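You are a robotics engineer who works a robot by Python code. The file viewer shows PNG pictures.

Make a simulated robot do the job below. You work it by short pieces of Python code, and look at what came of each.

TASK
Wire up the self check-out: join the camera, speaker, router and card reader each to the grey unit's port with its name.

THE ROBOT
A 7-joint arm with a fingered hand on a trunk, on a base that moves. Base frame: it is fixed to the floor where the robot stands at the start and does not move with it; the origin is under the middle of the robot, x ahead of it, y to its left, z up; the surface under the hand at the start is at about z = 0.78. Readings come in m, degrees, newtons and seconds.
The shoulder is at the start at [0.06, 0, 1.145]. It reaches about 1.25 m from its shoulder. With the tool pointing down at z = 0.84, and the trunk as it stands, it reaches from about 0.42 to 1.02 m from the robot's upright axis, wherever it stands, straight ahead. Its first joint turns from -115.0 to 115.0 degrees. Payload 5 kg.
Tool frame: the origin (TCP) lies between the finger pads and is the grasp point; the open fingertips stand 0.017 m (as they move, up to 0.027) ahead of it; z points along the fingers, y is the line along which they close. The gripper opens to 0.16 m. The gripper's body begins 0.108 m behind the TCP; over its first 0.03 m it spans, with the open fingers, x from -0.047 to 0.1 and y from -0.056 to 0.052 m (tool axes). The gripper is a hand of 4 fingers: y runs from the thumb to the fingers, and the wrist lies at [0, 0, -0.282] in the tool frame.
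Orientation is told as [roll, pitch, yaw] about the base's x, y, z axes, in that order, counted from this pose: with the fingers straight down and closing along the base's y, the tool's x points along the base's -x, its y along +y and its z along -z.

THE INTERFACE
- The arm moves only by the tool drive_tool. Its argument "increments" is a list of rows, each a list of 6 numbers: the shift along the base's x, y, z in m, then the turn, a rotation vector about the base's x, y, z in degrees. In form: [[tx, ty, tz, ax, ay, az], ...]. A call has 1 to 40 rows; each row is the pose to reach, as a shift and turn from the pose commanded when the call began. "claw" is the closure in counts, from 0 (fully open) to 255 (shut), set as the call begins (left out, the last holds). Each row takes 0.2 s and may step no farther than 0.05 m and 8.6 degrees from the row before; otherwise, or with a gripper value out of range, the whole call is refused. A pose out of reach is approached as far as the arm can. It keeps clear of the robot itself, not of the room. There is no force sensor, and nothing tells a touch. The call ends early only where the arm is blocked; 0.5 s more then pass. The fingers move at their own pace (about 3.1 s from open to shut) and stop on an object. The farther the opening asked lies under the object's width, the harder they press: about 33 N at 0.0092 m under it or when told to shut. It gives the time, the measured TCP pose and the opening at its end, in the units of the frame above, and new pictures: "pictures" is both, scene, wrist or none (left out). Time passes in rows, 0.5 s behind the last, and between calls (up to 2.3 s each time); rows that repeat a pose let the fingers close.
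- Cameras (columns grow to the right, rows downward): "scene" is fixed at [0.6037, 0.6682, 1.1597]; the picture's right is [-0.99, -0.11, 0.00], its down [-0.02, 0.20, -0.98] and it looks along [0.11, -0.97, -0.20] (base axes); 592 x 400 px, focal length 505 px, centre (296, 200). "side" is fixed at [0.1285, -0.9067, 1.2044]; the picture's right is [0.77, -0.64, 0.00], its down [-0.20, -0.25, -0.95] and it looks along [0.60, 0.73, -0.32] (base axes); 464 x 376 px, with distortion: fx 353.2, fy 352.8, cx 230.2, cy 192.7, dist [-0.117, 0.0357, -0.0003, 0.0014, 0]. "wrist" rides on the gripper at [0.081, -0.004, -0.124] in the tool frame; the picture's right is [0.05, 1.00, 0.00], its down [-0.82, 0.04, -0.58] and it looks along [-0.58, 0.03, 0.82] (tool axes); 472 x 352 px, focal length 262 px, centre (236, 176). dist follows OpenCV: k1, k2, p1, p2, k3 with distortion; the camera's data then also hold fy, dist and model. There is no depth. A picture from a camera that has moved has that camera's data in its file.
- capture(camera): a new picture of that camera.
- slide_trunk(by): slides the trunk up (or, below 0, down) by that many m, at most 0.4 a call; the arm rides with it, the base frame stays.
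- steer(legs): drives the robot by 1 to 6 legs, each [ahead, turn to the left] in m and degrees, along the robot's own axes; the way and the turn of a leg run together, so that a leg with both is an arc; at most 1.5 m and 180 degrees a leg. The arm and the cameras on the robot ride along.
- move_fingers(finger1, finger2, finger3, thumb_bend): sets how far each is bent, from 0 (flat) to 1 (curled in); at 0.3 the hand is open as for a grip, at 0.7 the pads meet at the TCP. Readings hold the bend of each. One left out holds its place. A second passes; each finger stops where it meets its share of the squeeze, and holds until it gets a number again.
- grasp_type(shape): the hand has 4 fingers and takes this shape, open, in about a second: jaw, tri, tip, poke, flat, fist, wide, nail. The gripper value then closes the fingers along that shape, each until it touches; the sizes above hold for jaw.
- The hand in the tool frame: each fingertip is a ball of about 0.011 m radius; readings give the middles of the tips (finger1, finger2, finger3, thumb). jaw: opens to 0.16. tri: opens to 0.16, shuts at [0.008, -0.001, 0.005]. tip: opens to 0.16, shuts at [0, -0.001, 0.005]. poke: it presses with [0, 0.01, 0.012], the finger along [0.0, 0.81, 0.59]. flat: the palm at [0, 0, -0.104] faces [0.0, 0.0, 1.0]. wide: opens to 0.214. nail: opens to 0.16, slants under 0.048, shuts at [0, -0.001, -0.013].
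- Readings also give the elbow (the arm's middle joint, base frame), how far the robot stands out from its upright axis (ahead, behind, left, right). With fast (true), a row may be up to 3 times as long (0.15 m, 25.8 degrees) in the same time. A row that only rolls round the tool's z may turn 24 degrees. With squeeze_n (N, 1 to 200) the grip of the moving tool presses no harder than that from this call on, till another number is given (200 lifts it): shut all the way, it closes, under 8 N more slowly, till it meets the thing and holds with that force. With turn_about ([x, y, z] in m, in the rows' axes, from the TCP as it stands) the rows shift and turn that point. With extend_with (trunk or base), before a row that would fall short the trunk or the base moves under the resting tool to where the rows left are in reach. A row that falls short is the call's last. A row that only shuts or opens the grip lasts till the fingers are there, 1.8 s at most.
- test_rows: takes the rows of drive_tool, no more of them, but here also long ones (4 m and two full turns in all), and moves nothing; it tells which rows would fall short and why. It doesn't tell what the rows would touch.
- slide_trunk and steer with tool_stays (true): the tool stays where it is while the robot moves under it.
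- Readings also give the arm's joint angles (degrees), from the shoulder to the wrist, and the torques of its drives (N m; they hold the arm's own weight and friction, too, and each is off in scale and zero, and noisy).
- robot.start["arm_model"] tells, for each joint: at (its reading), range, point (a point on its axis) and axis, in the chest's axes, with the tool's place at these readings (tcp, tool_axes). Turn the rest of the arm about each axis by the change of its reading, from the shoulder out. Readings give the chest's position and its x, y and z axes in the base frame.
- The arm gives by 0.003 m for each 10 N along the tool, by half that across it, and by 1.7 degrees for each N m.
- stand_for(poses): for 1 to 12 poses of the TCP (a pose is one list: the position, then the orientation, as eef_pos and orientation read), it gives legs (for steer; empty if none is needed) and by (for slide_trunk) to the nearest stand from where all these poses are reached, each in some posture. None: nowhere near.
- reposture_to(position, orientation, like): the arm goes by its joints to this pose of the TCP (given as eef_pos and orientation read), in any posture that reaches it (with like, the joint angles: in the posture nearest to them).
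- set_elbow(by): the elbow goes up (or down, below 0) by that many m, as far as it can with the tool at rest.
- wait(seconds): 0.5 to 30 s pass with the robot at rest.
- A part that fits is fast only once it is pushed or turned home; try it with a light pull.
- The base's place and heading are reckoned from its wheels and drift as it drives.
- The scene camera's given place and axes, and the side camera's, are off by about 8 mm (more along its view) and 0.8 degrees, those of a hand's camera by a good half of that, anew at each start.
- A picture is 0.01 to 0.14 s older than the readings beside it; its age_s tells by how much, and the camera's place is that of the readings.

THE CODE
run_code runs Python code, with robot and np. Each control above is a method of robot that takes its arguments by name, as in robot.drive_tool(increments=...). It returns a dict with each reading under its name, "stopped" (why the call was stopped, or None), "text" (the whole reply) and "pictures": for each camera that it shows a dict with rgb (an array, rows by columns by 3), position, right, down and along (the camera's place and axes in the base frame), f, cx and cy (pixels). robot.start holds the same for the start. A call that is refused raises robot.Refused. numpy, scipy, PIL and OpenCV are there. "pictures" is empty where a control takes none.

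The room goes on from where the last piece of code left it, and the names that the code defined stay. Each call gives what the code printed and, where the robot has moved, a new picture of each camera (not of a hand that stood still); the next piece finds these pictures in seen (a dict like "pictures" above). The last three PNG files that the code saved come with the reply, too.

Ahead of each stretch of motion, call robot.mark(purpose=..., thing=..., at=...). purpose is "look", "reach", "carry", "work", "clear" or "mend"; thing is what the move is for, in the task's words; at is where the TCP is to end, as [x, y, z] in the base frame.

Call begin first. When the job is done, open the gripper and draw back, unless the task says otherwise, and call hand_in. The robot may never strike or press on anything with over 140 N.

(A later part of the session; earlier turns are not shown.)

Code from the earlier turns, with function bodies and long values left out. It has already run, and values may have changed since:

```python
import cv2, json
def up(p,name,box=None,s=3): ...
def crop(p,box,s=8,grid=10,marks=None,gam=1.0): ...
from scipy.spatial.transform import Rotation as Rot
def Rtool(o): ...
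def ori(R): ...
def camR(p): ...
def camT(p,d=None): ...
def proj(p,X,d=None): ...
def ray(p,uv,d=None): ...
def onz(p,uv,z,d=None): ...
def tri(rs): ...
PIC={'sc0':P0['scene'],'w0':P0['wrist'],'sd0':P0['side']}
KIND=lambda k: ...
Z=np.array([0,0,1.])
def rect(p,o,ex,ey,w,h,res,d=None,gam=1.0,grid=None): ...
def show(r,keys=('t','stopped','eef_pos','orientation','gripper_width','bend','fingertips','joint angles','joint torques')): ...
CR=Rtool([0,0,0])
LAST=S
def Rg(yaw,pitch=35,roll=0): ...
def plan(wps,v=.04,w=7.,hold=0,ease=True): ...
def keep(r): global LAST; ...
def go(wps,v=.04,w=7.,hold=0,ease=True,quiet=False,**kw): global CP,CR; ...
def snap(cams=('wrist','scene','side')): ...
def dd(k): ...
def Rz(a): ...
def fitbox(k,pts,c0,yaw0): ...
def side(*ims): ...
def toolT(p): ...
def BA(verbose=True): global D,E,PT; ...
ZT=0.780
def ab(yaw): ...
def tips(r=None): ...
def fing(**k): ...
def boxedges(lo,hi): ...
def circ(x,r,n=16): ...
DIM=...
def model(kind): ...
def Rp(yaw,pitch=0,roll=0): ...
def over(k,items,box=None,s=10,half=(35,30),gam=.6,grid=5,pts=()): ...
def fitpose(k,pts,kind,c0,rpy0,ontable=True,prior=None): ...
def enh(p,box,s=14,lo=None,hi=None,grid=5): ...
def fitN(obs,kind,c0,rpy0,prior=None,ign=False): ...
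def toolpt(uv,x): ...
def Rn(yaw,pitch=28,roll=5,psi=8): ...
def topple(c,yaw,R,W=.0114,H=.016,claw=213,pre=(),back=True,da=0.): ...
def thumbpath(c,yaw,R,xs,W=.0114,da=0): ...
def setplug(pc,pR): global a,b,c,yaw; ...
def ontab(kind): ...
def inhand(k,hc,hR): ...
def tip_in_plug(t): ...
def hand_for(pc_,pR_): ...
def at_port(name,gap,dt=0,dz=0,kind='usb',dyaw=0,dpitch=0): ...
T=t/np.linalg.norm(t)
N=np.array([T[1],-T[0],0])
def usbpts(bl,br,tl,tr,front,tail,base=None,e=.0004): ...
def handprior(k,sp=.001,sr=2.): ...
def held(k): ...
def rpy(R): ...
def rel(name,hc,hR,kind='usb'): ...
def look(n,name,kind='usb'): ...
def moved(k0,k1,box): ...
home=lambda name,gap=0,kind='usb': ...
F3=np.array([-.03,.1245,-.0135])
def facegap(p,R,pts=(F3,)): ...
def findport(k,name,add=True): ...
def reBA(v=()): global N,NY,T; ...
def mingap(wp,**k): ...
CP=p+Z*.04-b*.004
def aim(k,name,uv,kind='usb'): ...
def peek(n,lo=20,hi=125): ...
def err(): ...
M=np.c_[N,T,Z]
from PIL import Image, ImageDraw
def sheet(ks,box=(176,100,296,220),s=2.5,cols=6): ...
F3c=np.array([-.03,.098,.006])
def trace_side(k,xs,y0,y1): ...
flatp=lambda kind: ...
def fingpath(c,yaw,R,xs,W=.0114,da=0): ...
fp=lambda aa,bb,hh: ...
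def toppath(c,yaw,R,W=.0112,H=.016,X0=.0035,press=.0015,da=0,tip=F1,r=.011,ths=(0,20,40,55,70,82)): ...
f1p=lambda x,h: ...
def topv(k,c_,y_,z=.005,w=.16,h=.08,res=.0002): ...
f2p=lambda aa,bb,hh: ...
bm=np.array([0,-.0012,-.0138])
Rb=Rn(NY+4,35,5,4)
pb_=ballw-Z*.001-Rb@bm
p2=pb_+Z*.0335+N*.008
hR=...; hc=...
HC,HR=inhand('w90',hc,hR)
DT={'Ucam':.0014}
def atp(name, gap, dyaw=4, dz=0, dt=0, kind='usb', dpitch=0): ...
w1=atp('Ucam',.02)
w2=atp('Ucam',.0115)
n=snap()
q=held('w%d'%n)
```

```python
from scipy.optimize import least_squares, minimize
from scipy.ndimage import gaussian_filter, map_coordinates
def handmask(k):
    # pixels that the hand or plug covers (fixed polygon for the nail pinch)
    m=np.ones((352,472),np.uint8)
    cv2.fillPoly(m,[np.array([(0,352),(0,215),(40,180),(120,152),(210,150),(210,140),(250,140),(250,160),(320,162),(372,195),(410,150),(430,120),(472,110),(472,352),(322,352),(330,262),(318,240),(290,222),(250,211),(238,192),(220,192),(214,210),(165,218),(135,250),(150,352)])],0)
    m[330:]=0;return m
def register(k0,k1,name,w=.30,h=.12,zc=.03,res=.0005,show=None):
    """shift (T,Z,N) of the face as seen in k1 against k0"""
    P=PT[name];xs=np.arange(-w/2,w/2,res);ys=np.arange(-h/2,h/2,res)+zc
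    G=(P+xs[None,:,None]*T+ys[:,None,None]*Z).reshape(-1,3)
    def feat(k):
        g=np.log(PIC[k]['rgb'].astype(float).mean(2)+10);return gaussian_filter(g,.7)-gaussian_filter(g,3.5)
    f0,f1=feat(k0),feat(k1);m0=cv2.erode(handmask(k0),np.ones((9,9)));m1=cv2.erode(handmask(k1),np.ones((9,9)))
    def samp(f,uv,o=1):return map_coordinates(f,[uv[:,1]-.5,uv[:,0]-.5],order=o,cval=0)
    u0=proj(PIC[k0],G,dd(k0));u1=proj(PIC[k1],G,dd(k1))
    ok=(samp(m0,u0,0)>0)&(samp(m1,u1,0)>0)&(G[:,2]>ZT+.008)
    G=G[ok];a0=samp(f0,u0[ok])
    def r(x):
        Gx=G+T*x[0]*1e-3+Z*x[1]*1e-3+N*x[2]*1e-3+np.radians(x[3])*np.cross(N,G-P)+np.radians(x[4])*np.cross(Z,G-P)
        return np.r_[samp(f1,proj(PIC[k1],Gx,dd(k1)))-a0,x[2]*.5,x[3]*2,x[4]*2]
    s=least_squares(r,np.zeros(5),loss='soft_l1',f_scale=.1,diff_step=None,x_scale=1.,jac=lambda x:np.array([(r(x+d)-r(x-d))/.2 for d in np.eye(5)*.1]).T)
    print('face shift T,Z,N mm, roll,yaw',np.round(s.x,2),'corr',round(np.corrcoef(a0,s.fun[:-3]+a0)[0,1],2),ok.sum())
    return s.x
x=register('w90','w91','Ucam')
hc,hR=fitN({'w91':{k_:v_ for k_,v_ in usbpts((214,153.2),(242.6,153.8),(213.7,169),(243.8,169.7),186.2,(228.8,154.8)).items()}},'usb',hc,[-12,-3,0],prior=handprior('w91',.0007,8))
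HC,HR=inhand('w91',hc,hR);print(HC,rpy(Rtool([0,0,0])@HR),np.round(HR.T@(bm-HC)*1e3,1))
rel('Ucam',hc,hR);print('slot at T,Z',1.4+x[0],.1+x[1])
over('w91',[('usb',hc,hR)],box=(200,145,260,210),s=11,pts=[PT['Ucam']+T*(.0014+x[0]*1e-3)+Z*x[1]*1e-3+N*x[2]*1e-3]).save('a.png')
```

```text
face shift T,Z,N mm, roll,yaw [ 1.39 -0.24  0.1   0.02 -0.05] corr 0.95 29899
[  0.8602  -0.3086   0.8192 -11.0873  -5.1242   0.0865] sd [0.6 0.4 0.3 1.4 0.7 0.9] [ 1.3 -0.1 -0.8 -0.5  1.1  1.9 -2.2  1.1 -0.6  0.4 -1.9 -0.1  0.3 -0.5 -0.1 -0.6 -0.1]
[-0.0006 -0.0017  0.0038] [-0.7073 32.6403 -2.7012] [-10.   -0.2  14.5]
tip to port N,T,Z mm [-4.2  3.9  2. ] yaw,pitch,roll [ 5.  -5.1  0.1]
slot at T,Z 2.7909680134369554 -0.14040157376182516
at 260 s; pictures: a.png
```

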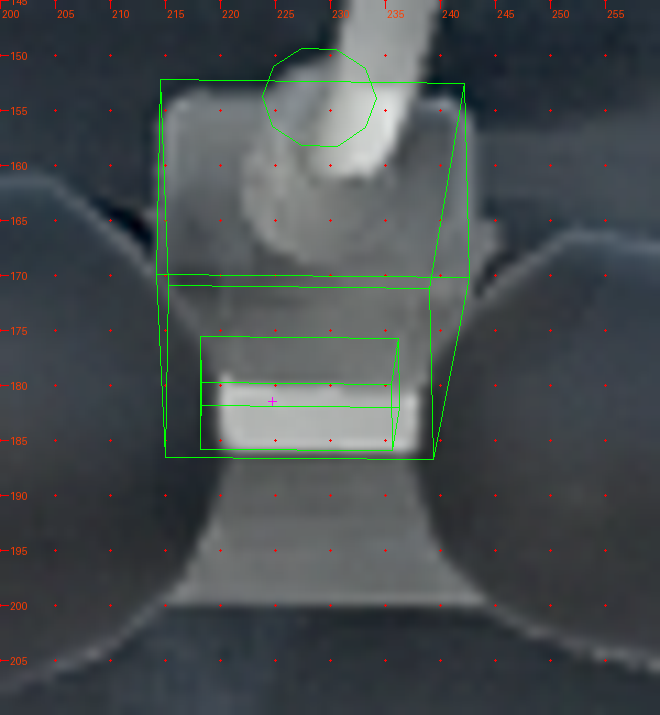

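```python
def about(pt,dp,rv=(0,0,0)):
    """commanded pose after shifting by dp (N,T,Z mm) and turning by rv (about N,T,Z deg) round the point pt"""
    dR=Rot.from_rotvec(M@np.array(rv,float),degrees=True).as_matrix()
    return (pt+dR@(CP-pt)+M@np.array(dp,float)*1e-3,dR@CR)
tip=hc+hR[:,0]*.021
w1=about(tip,(1.5,-.9,-2.3),(0,4.5,0));w2=(w1[0]+N*.0052,w1[1])
print(ori(w1[1]),facegap(*w2,(F3,)))
tq0=np.array(LAST['joint torques'])
r=go([w1],v=.002,w=2,hold=1,quiet=True);err()
n0=snap(('wrist',))
r=go([w2],v=.0013,hold=2);err()
n=snap()
for k in('w%d'%n0,'w%d'%n):
    x=register('w90',k,'Ucam');rel('Ucam',*held(k));print('slot',1.4+x[0],.1+x[1])
side(*[over(k,[('usb',)+held(k)],box=(200,145,260,210),s=11) for k in('w%d'%n0,'w%d'%n)]).save('a.png')
```

```text
[  3.3085 -33.3343 -12.3871] [0.016]
short by N,T,Z [-0.5  0.1  0.2]
snap 92
{'t': 262.5, 'stopped': None, 'eef_pos': [0.8623, -0.3103, 0.8214], 'orientation': [3.0, -33.3, -12.2], 'gripper_width': 0.1321, 'bend': [0.0, 0.73, 0.01, 0.58], 'fingertips': [[0.0305, 0.1259, -0.0164], [0.0001, 0.0134, -0.0119], [-0.0298, 0.1238, -0.0144], [-0.0002, -0.018, -0.0133]], 'joint angles': [39.0, 54.4, 20.9, 94.2, -60.6, 4.2, -50.4], 'joint torques': [0.92, -47.73, 1.5, -14.54, -0.09, -1.99, -0.39]}
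rows 8 err mm [-1.1  0.6 -0.3] deg [-0.24  0.09  0.02]
short by N,T,Z [ 1.2 -0.3  0.3]
snap 93
face shift T,Z,N mm, roll,yaw [-0.78 -1.41 -0.83  0.02  0.09] corr 0.92 28856
tip to port N,T,Z mm [-4.   0.1 -1. ] yaw,pitch,roll [ 4.8 -0.6  0.2]
slot 0.6155351783432633 -1.3080203227842255
face shift T,Z,N mm, roll,yaw [ 0.62 -0.77  0.54 -0.02  0.01] corr 0.9 26754
tip to port N,T,Z mm [ 1.9  1.9 -0.7] yaw,pitch,roll [ 4.9 -0.6  0.2]
slot 2.021062391023635 -0.6661051163916355
at 263 s; pictures: scene, wrist, side, a.png
```

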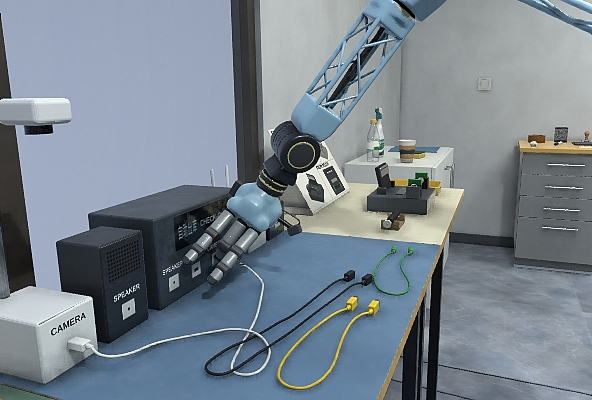

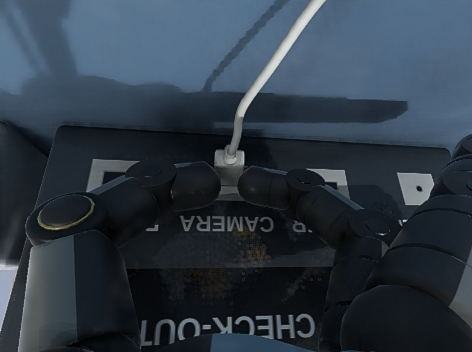

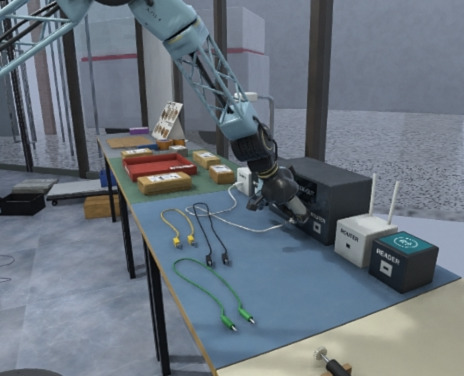

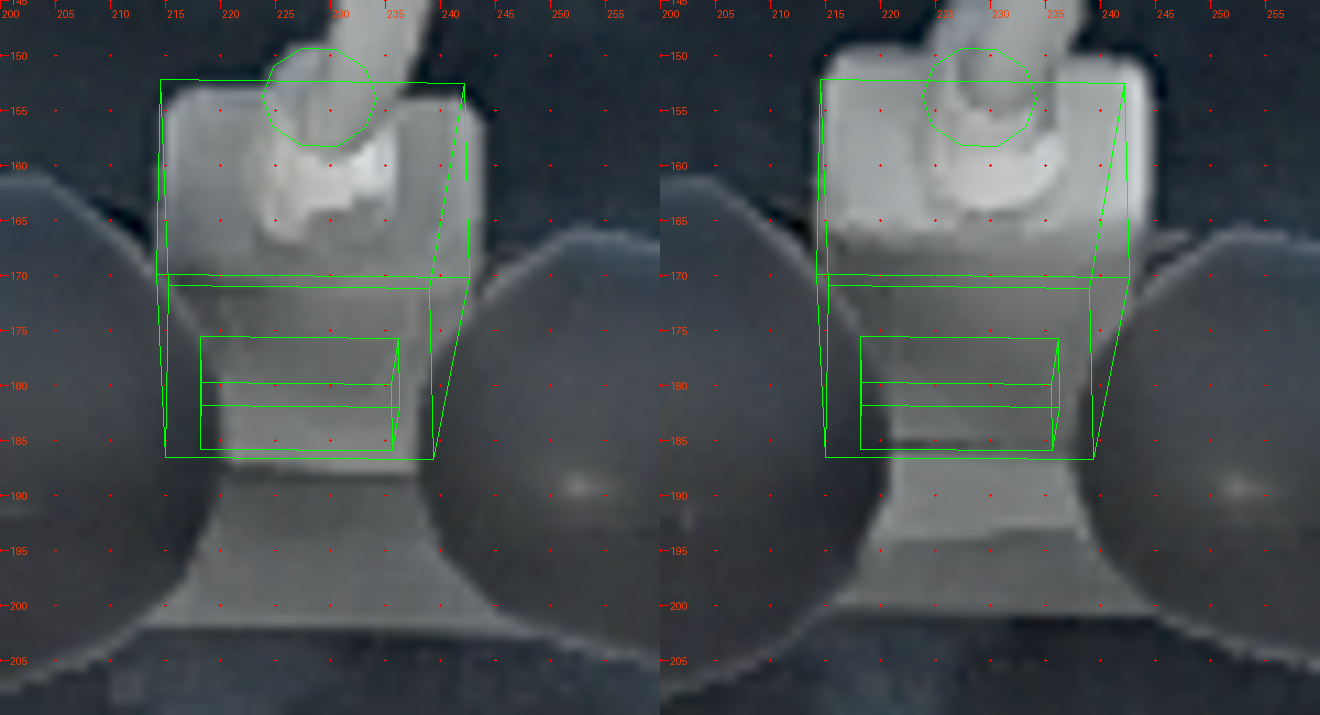

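```python
h92,R92=fitN({'w92':usbpts((214.3,152.8),(243.3,153.8),(213.7,168.3),(244,169),188.2,(229.3,153))},'usb',hc,[-12,-3,0],prior=handprior('w92',.0007,8));rel('Ucam',h92,R92)
hc,hR=fitN({'w93':usbpts((214.2,149),(244.6,149.9),(213.3,166.3),(245.3,167),184.9,None,base=(229.9,157.7))},'usb',hc,[-12,-3,0],prior=handprior('w93',.004,8));rel('Ucam',hc,hR)
print(inhand('w93',hc,hR)[0],rpy(Rtool([0,0,0])@inhand('w93',hc,hR)[1]))
S=PT['Ucam']+T*.00202-Z*.00067+N*.0005
side(over('w93',[('usb',hc,hR)],box=(200,140,260,210),s=11,pts=[S+T*i*.0066+Z*j*.00285 for i in(-1,0,1) for j in(-1,1)]),crop(PIC['sc93'],(205,245,255,280),14,5,gam=.7)).save('a.png')
```

```text
[  0.8591  -0.3119   0.8185 -11.4626  -4.6788   0.9558] sd [0.6 0.4 0.3 1.4 0.8 1. ] [ 1.6 -0.  -1.4 -0.5  1.5  1.2 -2.1  1.1 -0.6  0.2 -1.6 -0.3  0.3 -0.9 -0.1 -0.5  0. ]
tip to port N,T,Z mm [-4.3  0.2  1.2] yaw,pitch,roll [ 4.6 -4.7  1. ]
[  0.8555  -0.3099   0.8211 -11.2682  -1.6198   0.9297] sd [1.5 0.7 0.7 2.9 0.9 1.2] [ 1.1 -0.3 -0.6 -0.5  1.6  0.5 -1.3  0.6  0.2 -0.8 -0.5  1.7  0.1 -2.  -0.1 -0.1  0. ]
tip to port N,T,Z mm [-8.2  1.2  2.6] yaw,pitch,roll [ 4.8 -1.6  0.9]
[ 0.0063 -0.0013 -0.0041] [-0.7072 31.581  -1.9939]
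at 263 s; pictures: a.png
```

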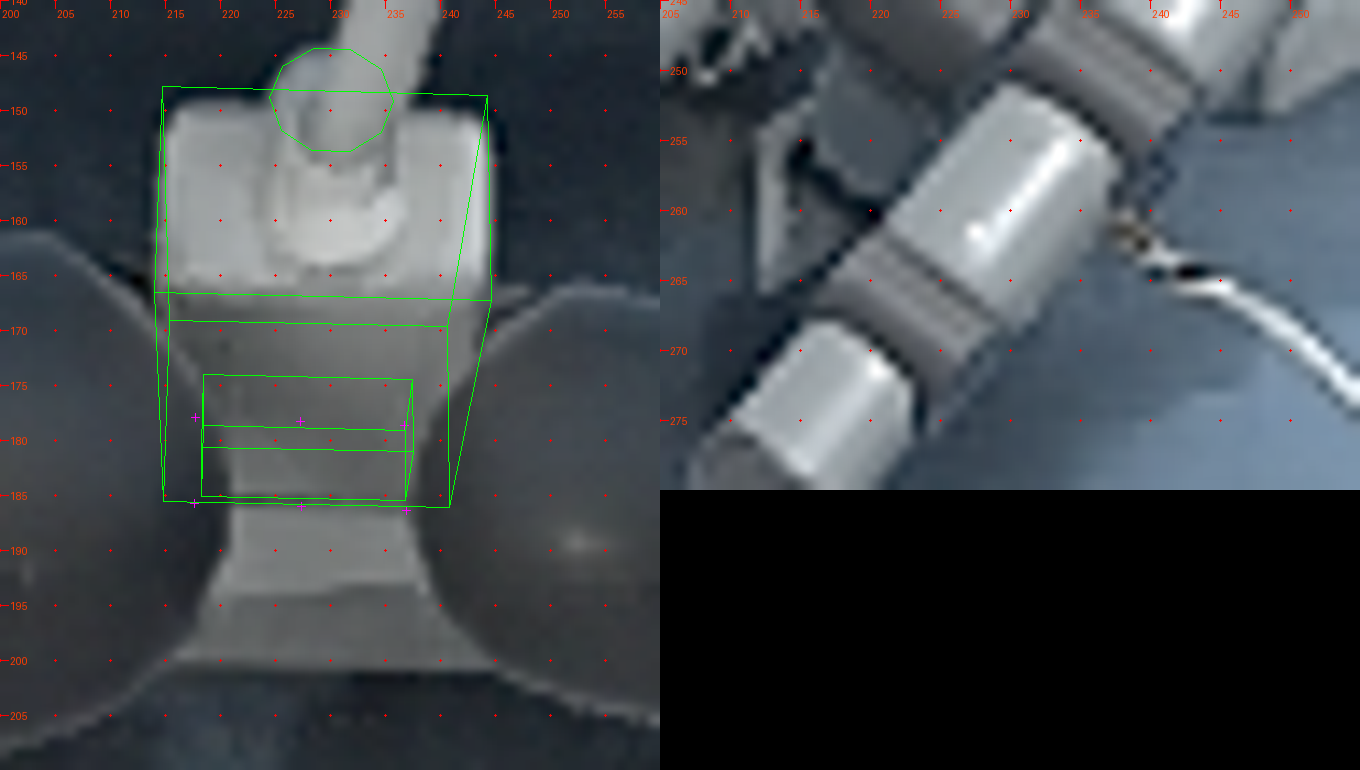

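```python
ims=[]
for k,qq in(('90',None),('91',None),('93',None)):
    q=held('w'+k);tl=q[0]-q[1][:,0]*.0225
    ims.append(side(over('sc'+k,[('usb',)+q],box=(208,248,262,276),s=16,pts=[PT['Ucam']]),over('sd'+k,[('usb',)+q],box=(272,208,316,236),s=16,pts=[PT['Ucam']])))
o=Image.new('RGB',(ims[0].width,ims[0].height*3))
for i,im in enumerate(ims):o.paste(im,(0,i*im.height))
o.save('a.png')
```

```text
at 263 s; pictures: a.png
```

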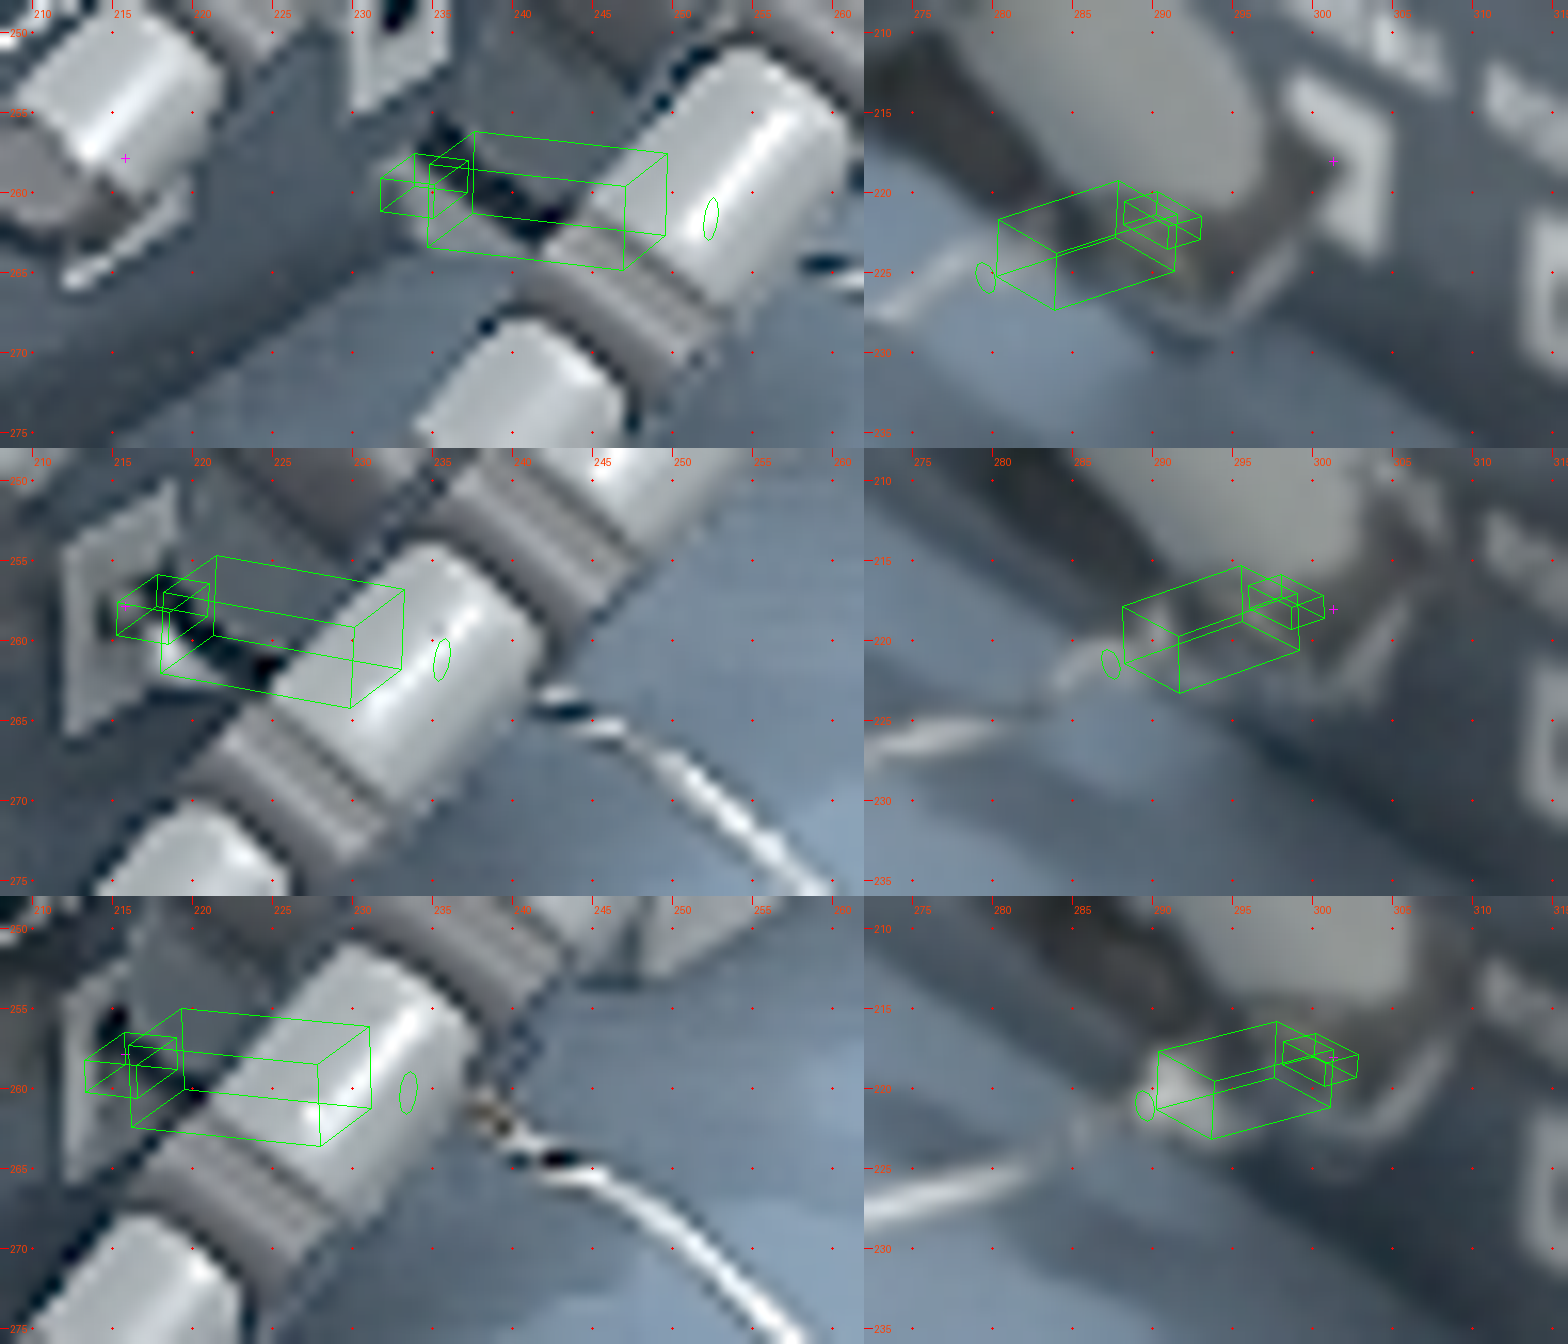

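```python
ks=['w92','w93','w44','w24','w25','w26','w27']
for k in ks:
    g=PIC[k]['rgb'].astype(float)[176:196,224:234].mean((1,2));print(k,np.round(g).astype(int))
side(*[enh(PIC[k],(214,165,244,205),8,20,110) for k in ks]).save('a.png')
for k in ['w23','w24','w25','w26','w27','w28','w29','w30','w31','w32']:
    Rt,pt=toolT(PIC[k]);print(k,'ball mid rel cam port',np.round((pt+Rt@bm-PT['cam'])@M*1e3,1),np.round(ori(Rt),1))
for k in ['w43','w44','w91','w92','w93']:
    Rt,pt=toolT(PIC[k]);print(k,'ball mid rel Ucam port',np.round((pt+Rt@bm-PT['Ucam'])@M*1e3,1),np.round(ori(Rt),1))
```

```text
w92 [54 55 56 57 59 64 68 71 77 79 84 64 28 37 38 38 39 42 46 49]
w93 [48 48 47 48 50 51 52 54 56 40 64 76 75 75 75 75 78 63 43 46]
w44 [46 41 39 37 35 36 36 36 37 37 37 40 16 24 27 28 28 29 35 35]
w24 [57 59 59 62 62 63 66 65 67 75 20  4  5  7 43 46 50 53 56 59]
w25 [50 50 50 52 63 25 27 33 33 33 33 34 35 35 36 36 37 37 38 40]
w26 [59 60 60 60 61 75 51 54  9 38 43 46 43 44 44 45 44 43 43 45]
w27 [71 71 72 72 74 79 18 31 41 45 45 45 45 46 47 47 45 46 46 49]
w23 ball mid rel cam port [-71.3  -6.7  27.9] [  0.5 -26.2 -16.2]
w24 ball mid rel cam port [-30.3   0.7  16.1] [  0.3 -25.7 -17.1]
w25 ball mid rel cam port [-19.3   1.   16. ] [  0.4 -25.6 -17.1]
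w26 ball mid rel cam port [-19.4   1.3  13.9] [  0.3 -25.7 -17. ]
w27 ball mid rel cam port [-17.7   0.8  14.4] [  0.1 -25.4 -17. ]
w28 ball mid rel cam port [-12.8   1.   15. ] [  0.1 -25.5 -17.1]
w29 ball mid rel cam port [-13.3   2.4  16. ] [  0.2 -25.4 -17.2]
w30 ball mid rel cam port [-19.8   0.1  15.2] [  0.4 -25.8 -17.2]
w31 ball mid rel cam port [-13.9   1.3  15.3] [  0.2 -25.4 -17.1]
w32 ball mid rel cam port [-13.7   0.6  16.3] [  0.4 -26.  -16.9]
w43 ball mid rel Ucam port [-48.6  -1.9  16.3] [  3.5 -28.9 -12.6]
w44 ball mid rel Ucam port [-30.   -0.5  13.9] [  3.4 -28.8 -12.6]
w91 ball mid rel Ucam port [-36.2   0.9  13.6] [  3.  -37.8 -12.1]
w92 ball mid rel Ucam port [-35.1  -2.7  13.2] [  3.  -33.2 -12.4]
w93 ball mid rel Ucam port [-29.1  -1.   13.5] [  3.  -33.2 -12.3]
at 263 s; pictures: a.png
```

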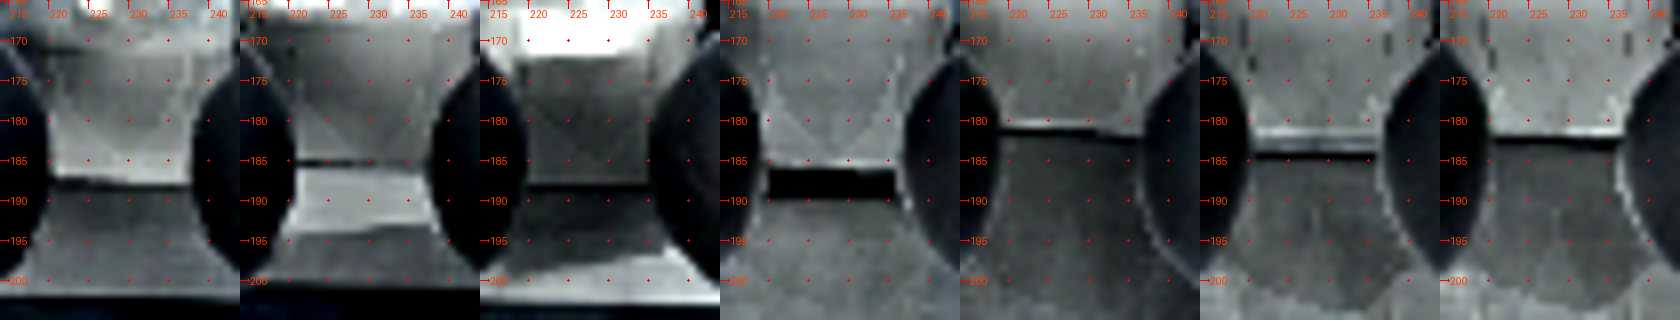

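```python
print(LAST['joint torques'])
r=go([(CP+Z*.0015,CR)],v=.001,ease=False,quiet=True);err();print(LAST['joint torques'])
n0=snap(('wrist',))
r=go([(CP+N*.0055,CR)],v=.006,ease=False,hold=1,quiet=True);err();print(LAST['joint torques'],LAST['fingertips'])
n=snap()
side(*[crop(PIC[k],(205,135,255,205),11,5,gam=.6) for k in('w93','w%d'%n0,'w%d'%n)]).save('a.png')
for k in('w%d'%n0,'w%d'%n):
    x=register('w90',k,'Ucam');Rt,pt=toolT(PIC[k]);print(np.round((pt+Rt@bm-PT['Ucam'])@M*1e3-[x[2],1.4+x[0],x[1]],1))
```

```text
[0.92, -47.73, 1.5, -14.54, -0.09, -1.99, -0.39]
short by N,T,Z [-0.8 -0.8 -0.6]
[0.46, -47.83, 1.96, -14.08, -0.12, -2.3, -0.43]
snap 94
short by N,T,Z [ 1.2 -0.3 -1.4]
[0.34, -47.71, 2.62, -14.26, -0.17, -2.05, -0.4] [[0.0305, 0.1259, -0.0164], [-0.0001, 0.0155, -0.0121], [-0.0298, 0.1238, -0.0144], [-0.0002, -0.018, -0.0133]]
snap 95
face shift T,Z,N mm, roll,yaw [-0.59  0.34 -0.42 -0.01 -0.02] corr 0.91 27145
[-29.5  -2.9  14.9]
face shift T,Z,N mm, roll,yaw [-1.33 -0.89 -0.46 -0.06 -0.17] corr 0.88 25198
[-23.9  -3.   15.7]
at 264 s; pictures: scene, wrist, side, a.png
```

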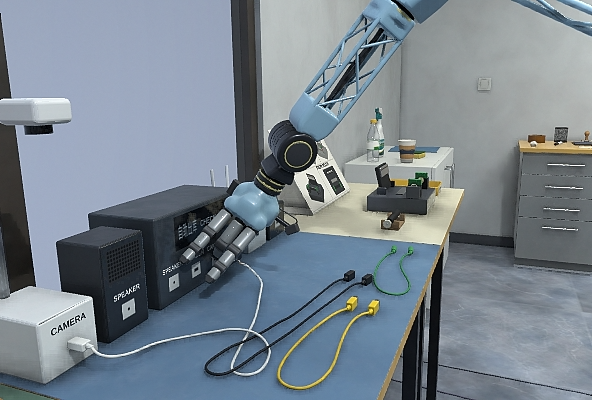

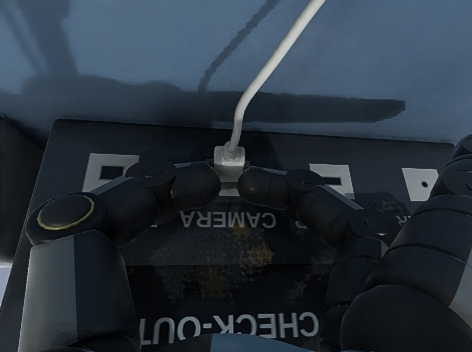

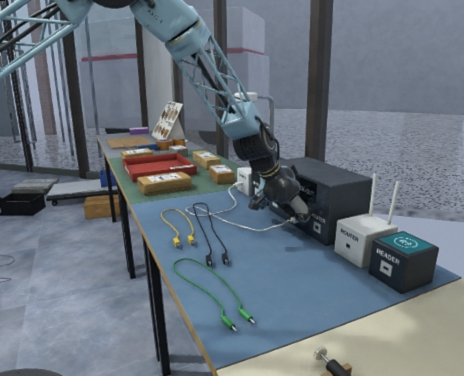

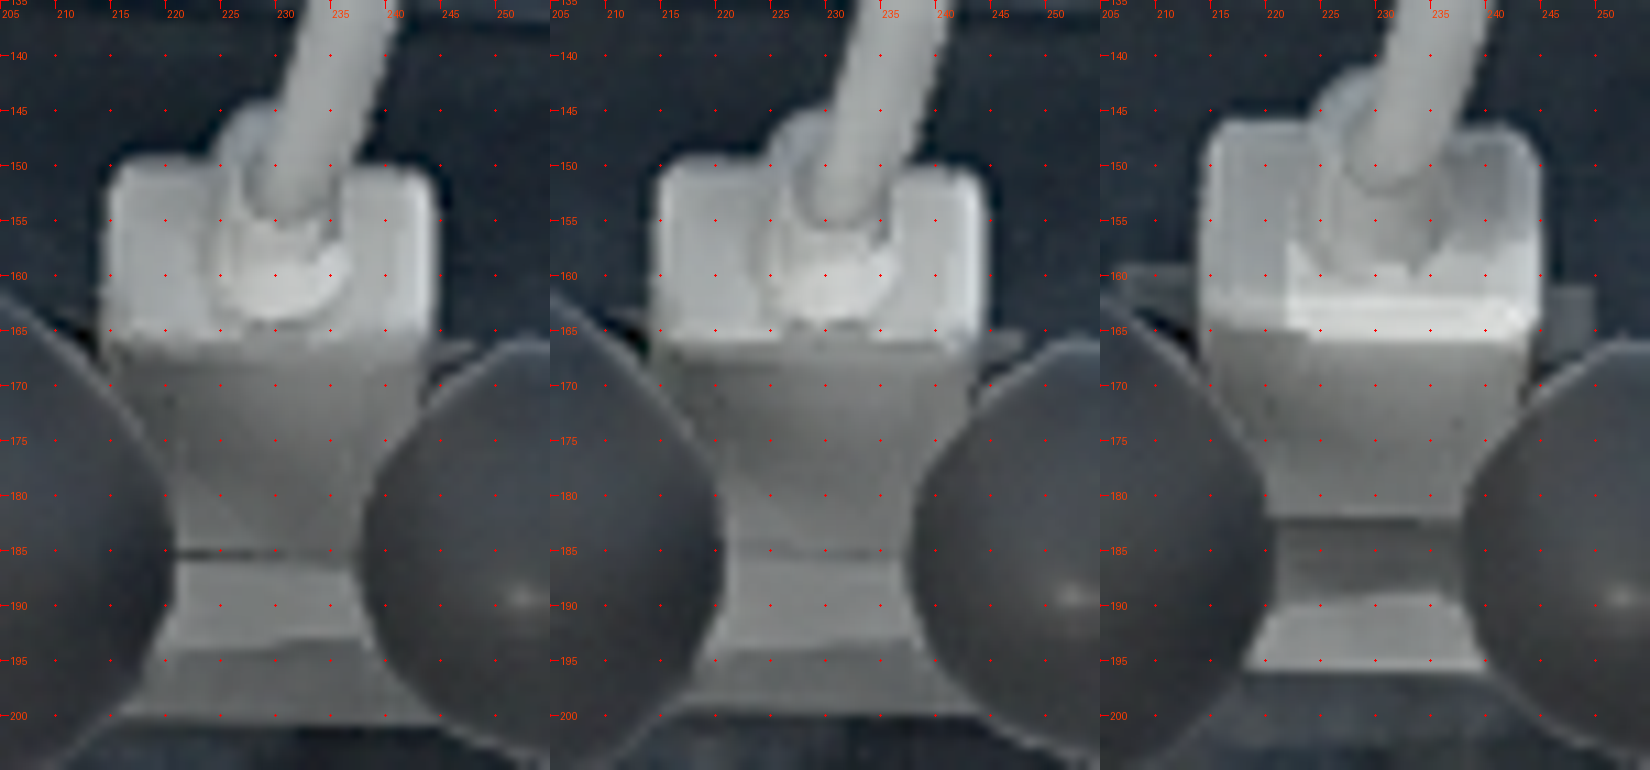

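```python
def inslot(k,name,x,kind='usb',sz=.0004):
    S=PT[name]+T*(DT.get(name,0)+x[0]*1e-3)+Z*x[1]*1e-3+N*x[2]*1e-3
    def f(c_,R_):
        t=((S-c_)@N)/(R_[:,0]@N);X=c_+R_[:,0]*t
        return [(X-S)@T/sz,(X-S)@Z/sz]
    return S,f
for k,pts in(('w93',usbpts((214.2,149),(244.6,149.9),(213.3,166.3),(245.3,167),184.9,None,base=(229.9,157.7))),('w95',usbpts((214,145.8),(245.2,146.6),(213.2,163),(245.8,163.6),182.4,None,base=(229.7,154.2)))):
    x=register('w90',k,'Ucam');S,f=inslot(k,'Ucam',x)
    q=fitN({k:pts},'usb',hc,[-12,-3,0],prior=f)
    print('depth in',round((q[0]+q[1][:,0]*.021-S)@N*1e3,1),'balls in plug',np.round(q[1].T@(toolT(PIC[k])[1]+toolT(PIC[k])[0]@bm-q[0])*1e3,1))
ims=[side(crop(PIC['sc'+k],(208,248,262,276),16,5,gam=.6),crop(PIC['sd'+k],(272,208,316,236),16,5,gam=.6)) for k in('93','95')]
o=Image.new('RGB',(ims[0].width,ims[0].height*2))
for i,im in enumerate(ims):o.paste(im,(0,i*im.height))
o.save('a.png')
```

```text
face shift T,Z,N mm, roll,yaw [ 0.62 -0.77  0.54 -0.02  0.01] corr 0.9 26754
[  0.859   -0.3105   0.8191 -11.3452  -0.139    0.8944] sd [1.3 0.3 0.5 0.6 0.8 0.9] [ 1.8  0.2 -1.4 -0.1  2.4  0.6 -2.1  0.6 -2.7 -0.8 -0.2  0.   2.1]
depth in -5.2 balls in plug [-3.5 -0.3 13.5]
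face shift T,Z,N mm, roll,yaw [-1.33 -0.89 -0.46 -0.06 -0.17] corr 0.88 25198
[  0.8619  -0.3133   0.819  -10.5551  -0.4808   0.9262] sd [1.2 0.3 0.5 0.7 0.9 0.9] [ 2.4  0.1 -2.2 -0.2  2.7  0.5 -2.8  0.5 -2.9 -0.2  0.   0.   2.5]
depth in -0.7 balls in plug [-2.3 -0.5 14.9]
at 264 s; pictures: a.png
```

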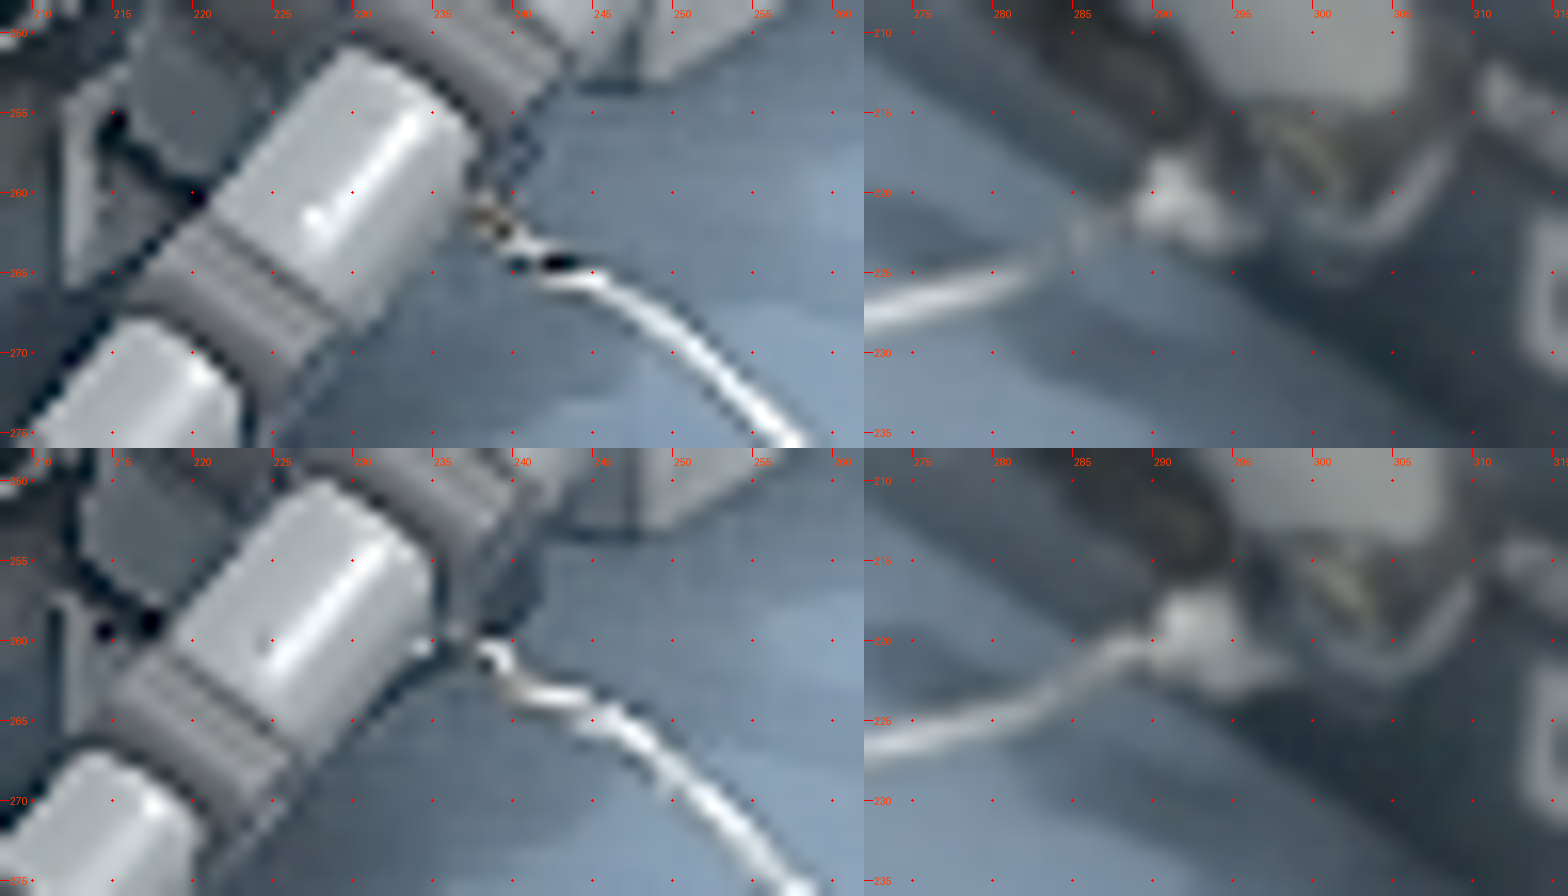

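```python
r=go([(CP+N*.005-Z*.0004,CR)],v=.006,ease=False,hold=1,quiet=True);err();print(LAST['joint torques'],LAST['fingertips'],LAST['orientation'])
n=snap()
k='w%d'%n
x=register('w90',k,'Ucam');Rt,pt=toolT(PIC[k]);print(np.round((pt+Rt@bm-PT['Ucam'])@M*1e3-[x[2],1.4+x[0],x[1]],1))
side(*[crop(PIC[k_],(205,130,255,205),11,5,gam=.6) for k_ in('w95',k)],crop(PIC['sd%d'%n],(272,208,316,236),16,5,gam=.6)).save('a.png')
```

```text
short by N,T,Z [ 1.6 -0.1 -0.4]
[-0.42, -48.39, 2.02, -14.9, 0.14, -2.25, -0.26] [[0.0305, 0.1259, -0.0164], [-0.0001, 0.0155, -0.0121], [-0.0305, 0.1282, -0.0178], [-0.0002, -0.018, -0.0133]] [3.1, -33.3, -11.8]
snap 96
face shift T,Z,N mm, roll,yaw [-0.43 -1.19 -0.95  0.02 -0.57] corr 0.84 23707
[-19.   -2.9  15.1]
at 265 s; pictures: scene, wrist, side, a.png
```

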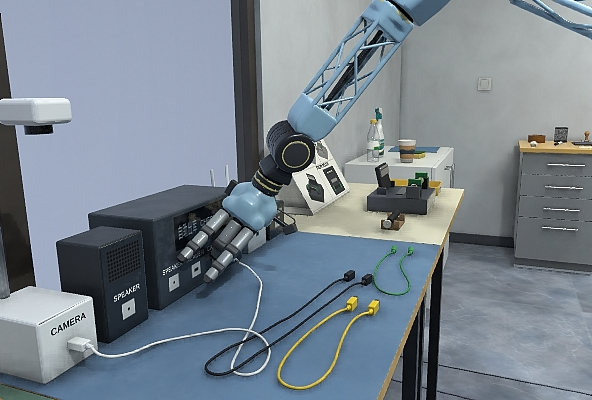

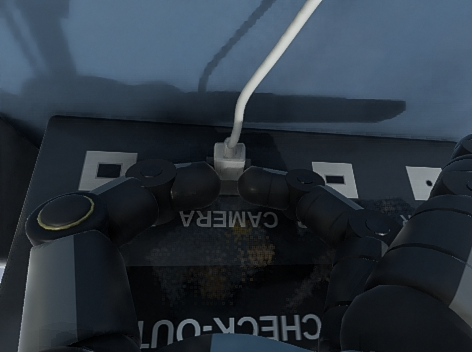

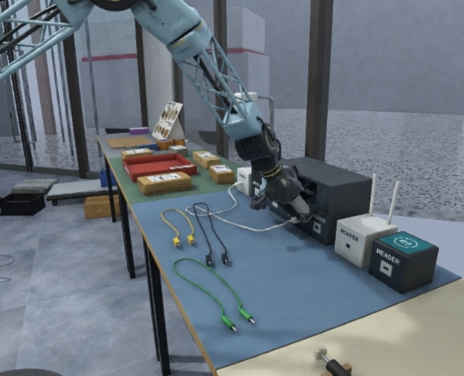

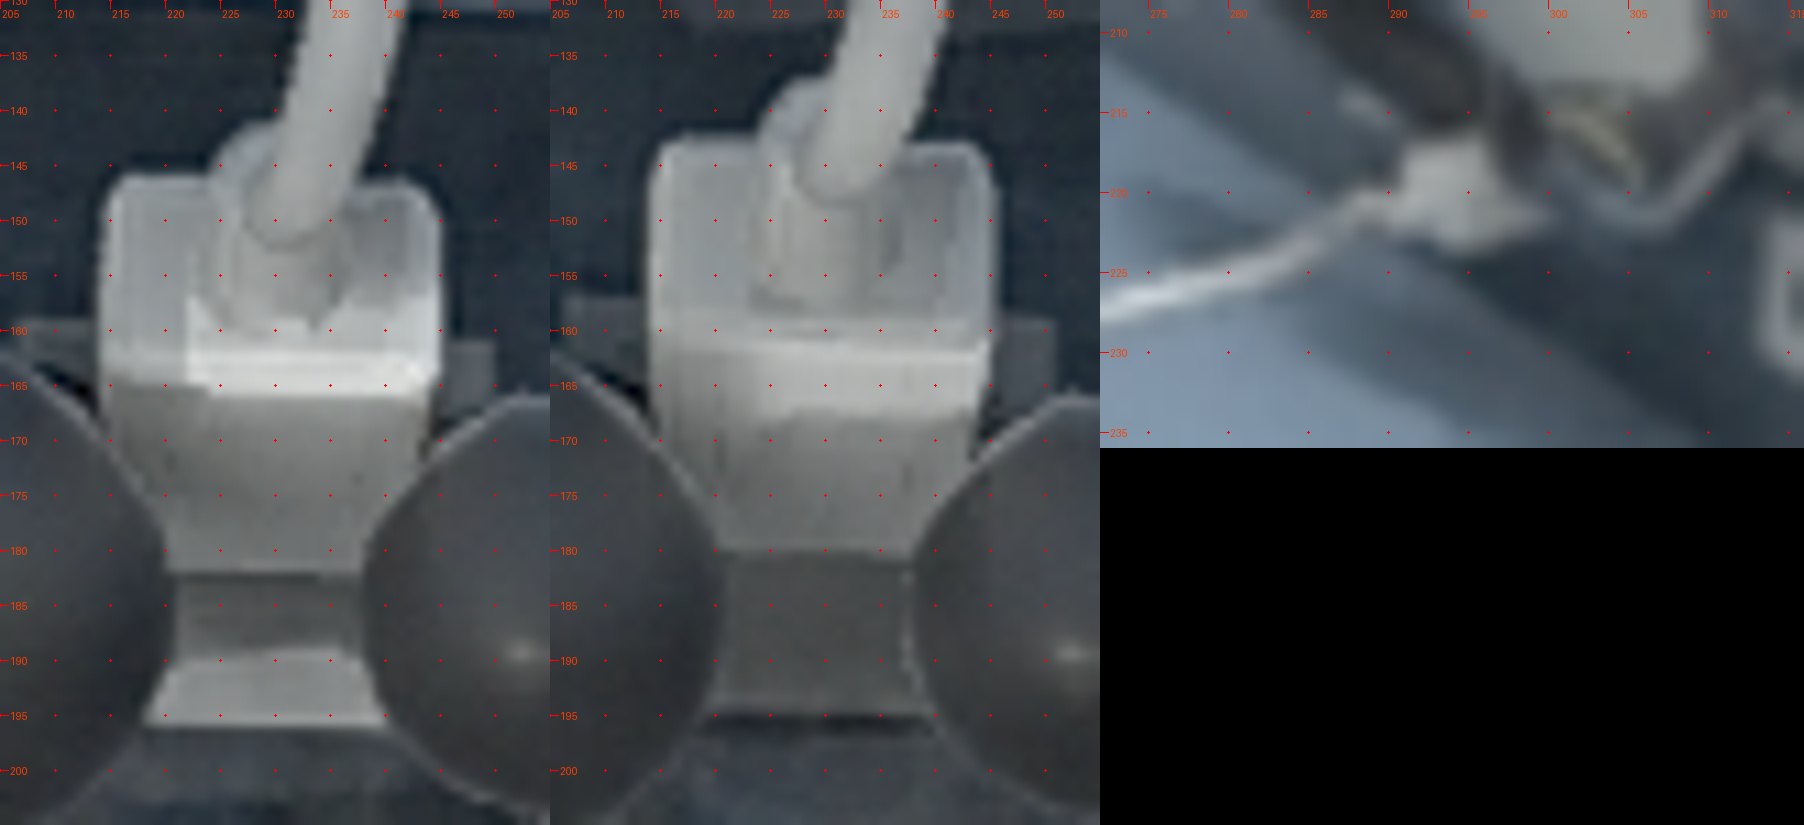

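```python
def edgeN(k,uv,name,x,dz=.0053):
    S=PT[name]+T*(DT.get(name,0)+x[0]*1e-3)+Z*x[1]*1e-3+N*x[2]*1e-3
    return np.round((onz(PIC[k],uv,S[2]+dz,dd(k))-S)@M*1e3,1)
print('front',edgeN('w96',(229,180.3),'Ucam',x),'rear',edgeN('w96',(229.5,160),'Ucam',x))
r=go([(CP-N*.0012,CR)],v=.002,ease=False,hold=2,claw=224,squeeze_n=10,quiet=True);print(LAST['fingertips'],LAST['bend'],LAST['gripper_width'])
r=go([(CP-N*.027,CR)],v=.006,hold=1,quiet=True);print(LAST['fingertips'],LAST['bend'],LAST['gripper_width'])
n=snap();k='w%d'%n
x=register('w90',k,'Ucam')
side(crop(PIC[k],(195,140,265,215),11,5,gam=.6),crop(PIC['sc%d'%n],(205,245,250,280),16,5,gam=.6)).save('a.png')
crop(PIC['sd%d'%n],(272,203,316,236),18,5,gam=.6).save('b.png')
```

```text
front [-4.4 -0.5  5.3] rear [-33.8  -3.8   5.3]
[[0.0305, 0.1259, -0.0164], [0.0004, 0.0193, -0.0122], [-0.03, 0.1304, -0.0191], [0.0001, -0.0222, -0.0141]] [0.0, 0.71, 0.0, 0.56] 0.0169
[[0.0301, 0.125, -0.0151], [0.0008, 0.02, -0.012], [-0.0295, 0.1257, -0.0147], [0.0001, -0.0222, -0.0141]] [0.01, 0.71, 0.01, 0.56] 0.019
snap 97
face shift T,Z,N mm, roll,yaw [ 0.07  0.45  0.42 -0.06 -0.11] corr 0.95 32587
at 268 s; pictures: scene, wrist, side, a.png, b.png
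```

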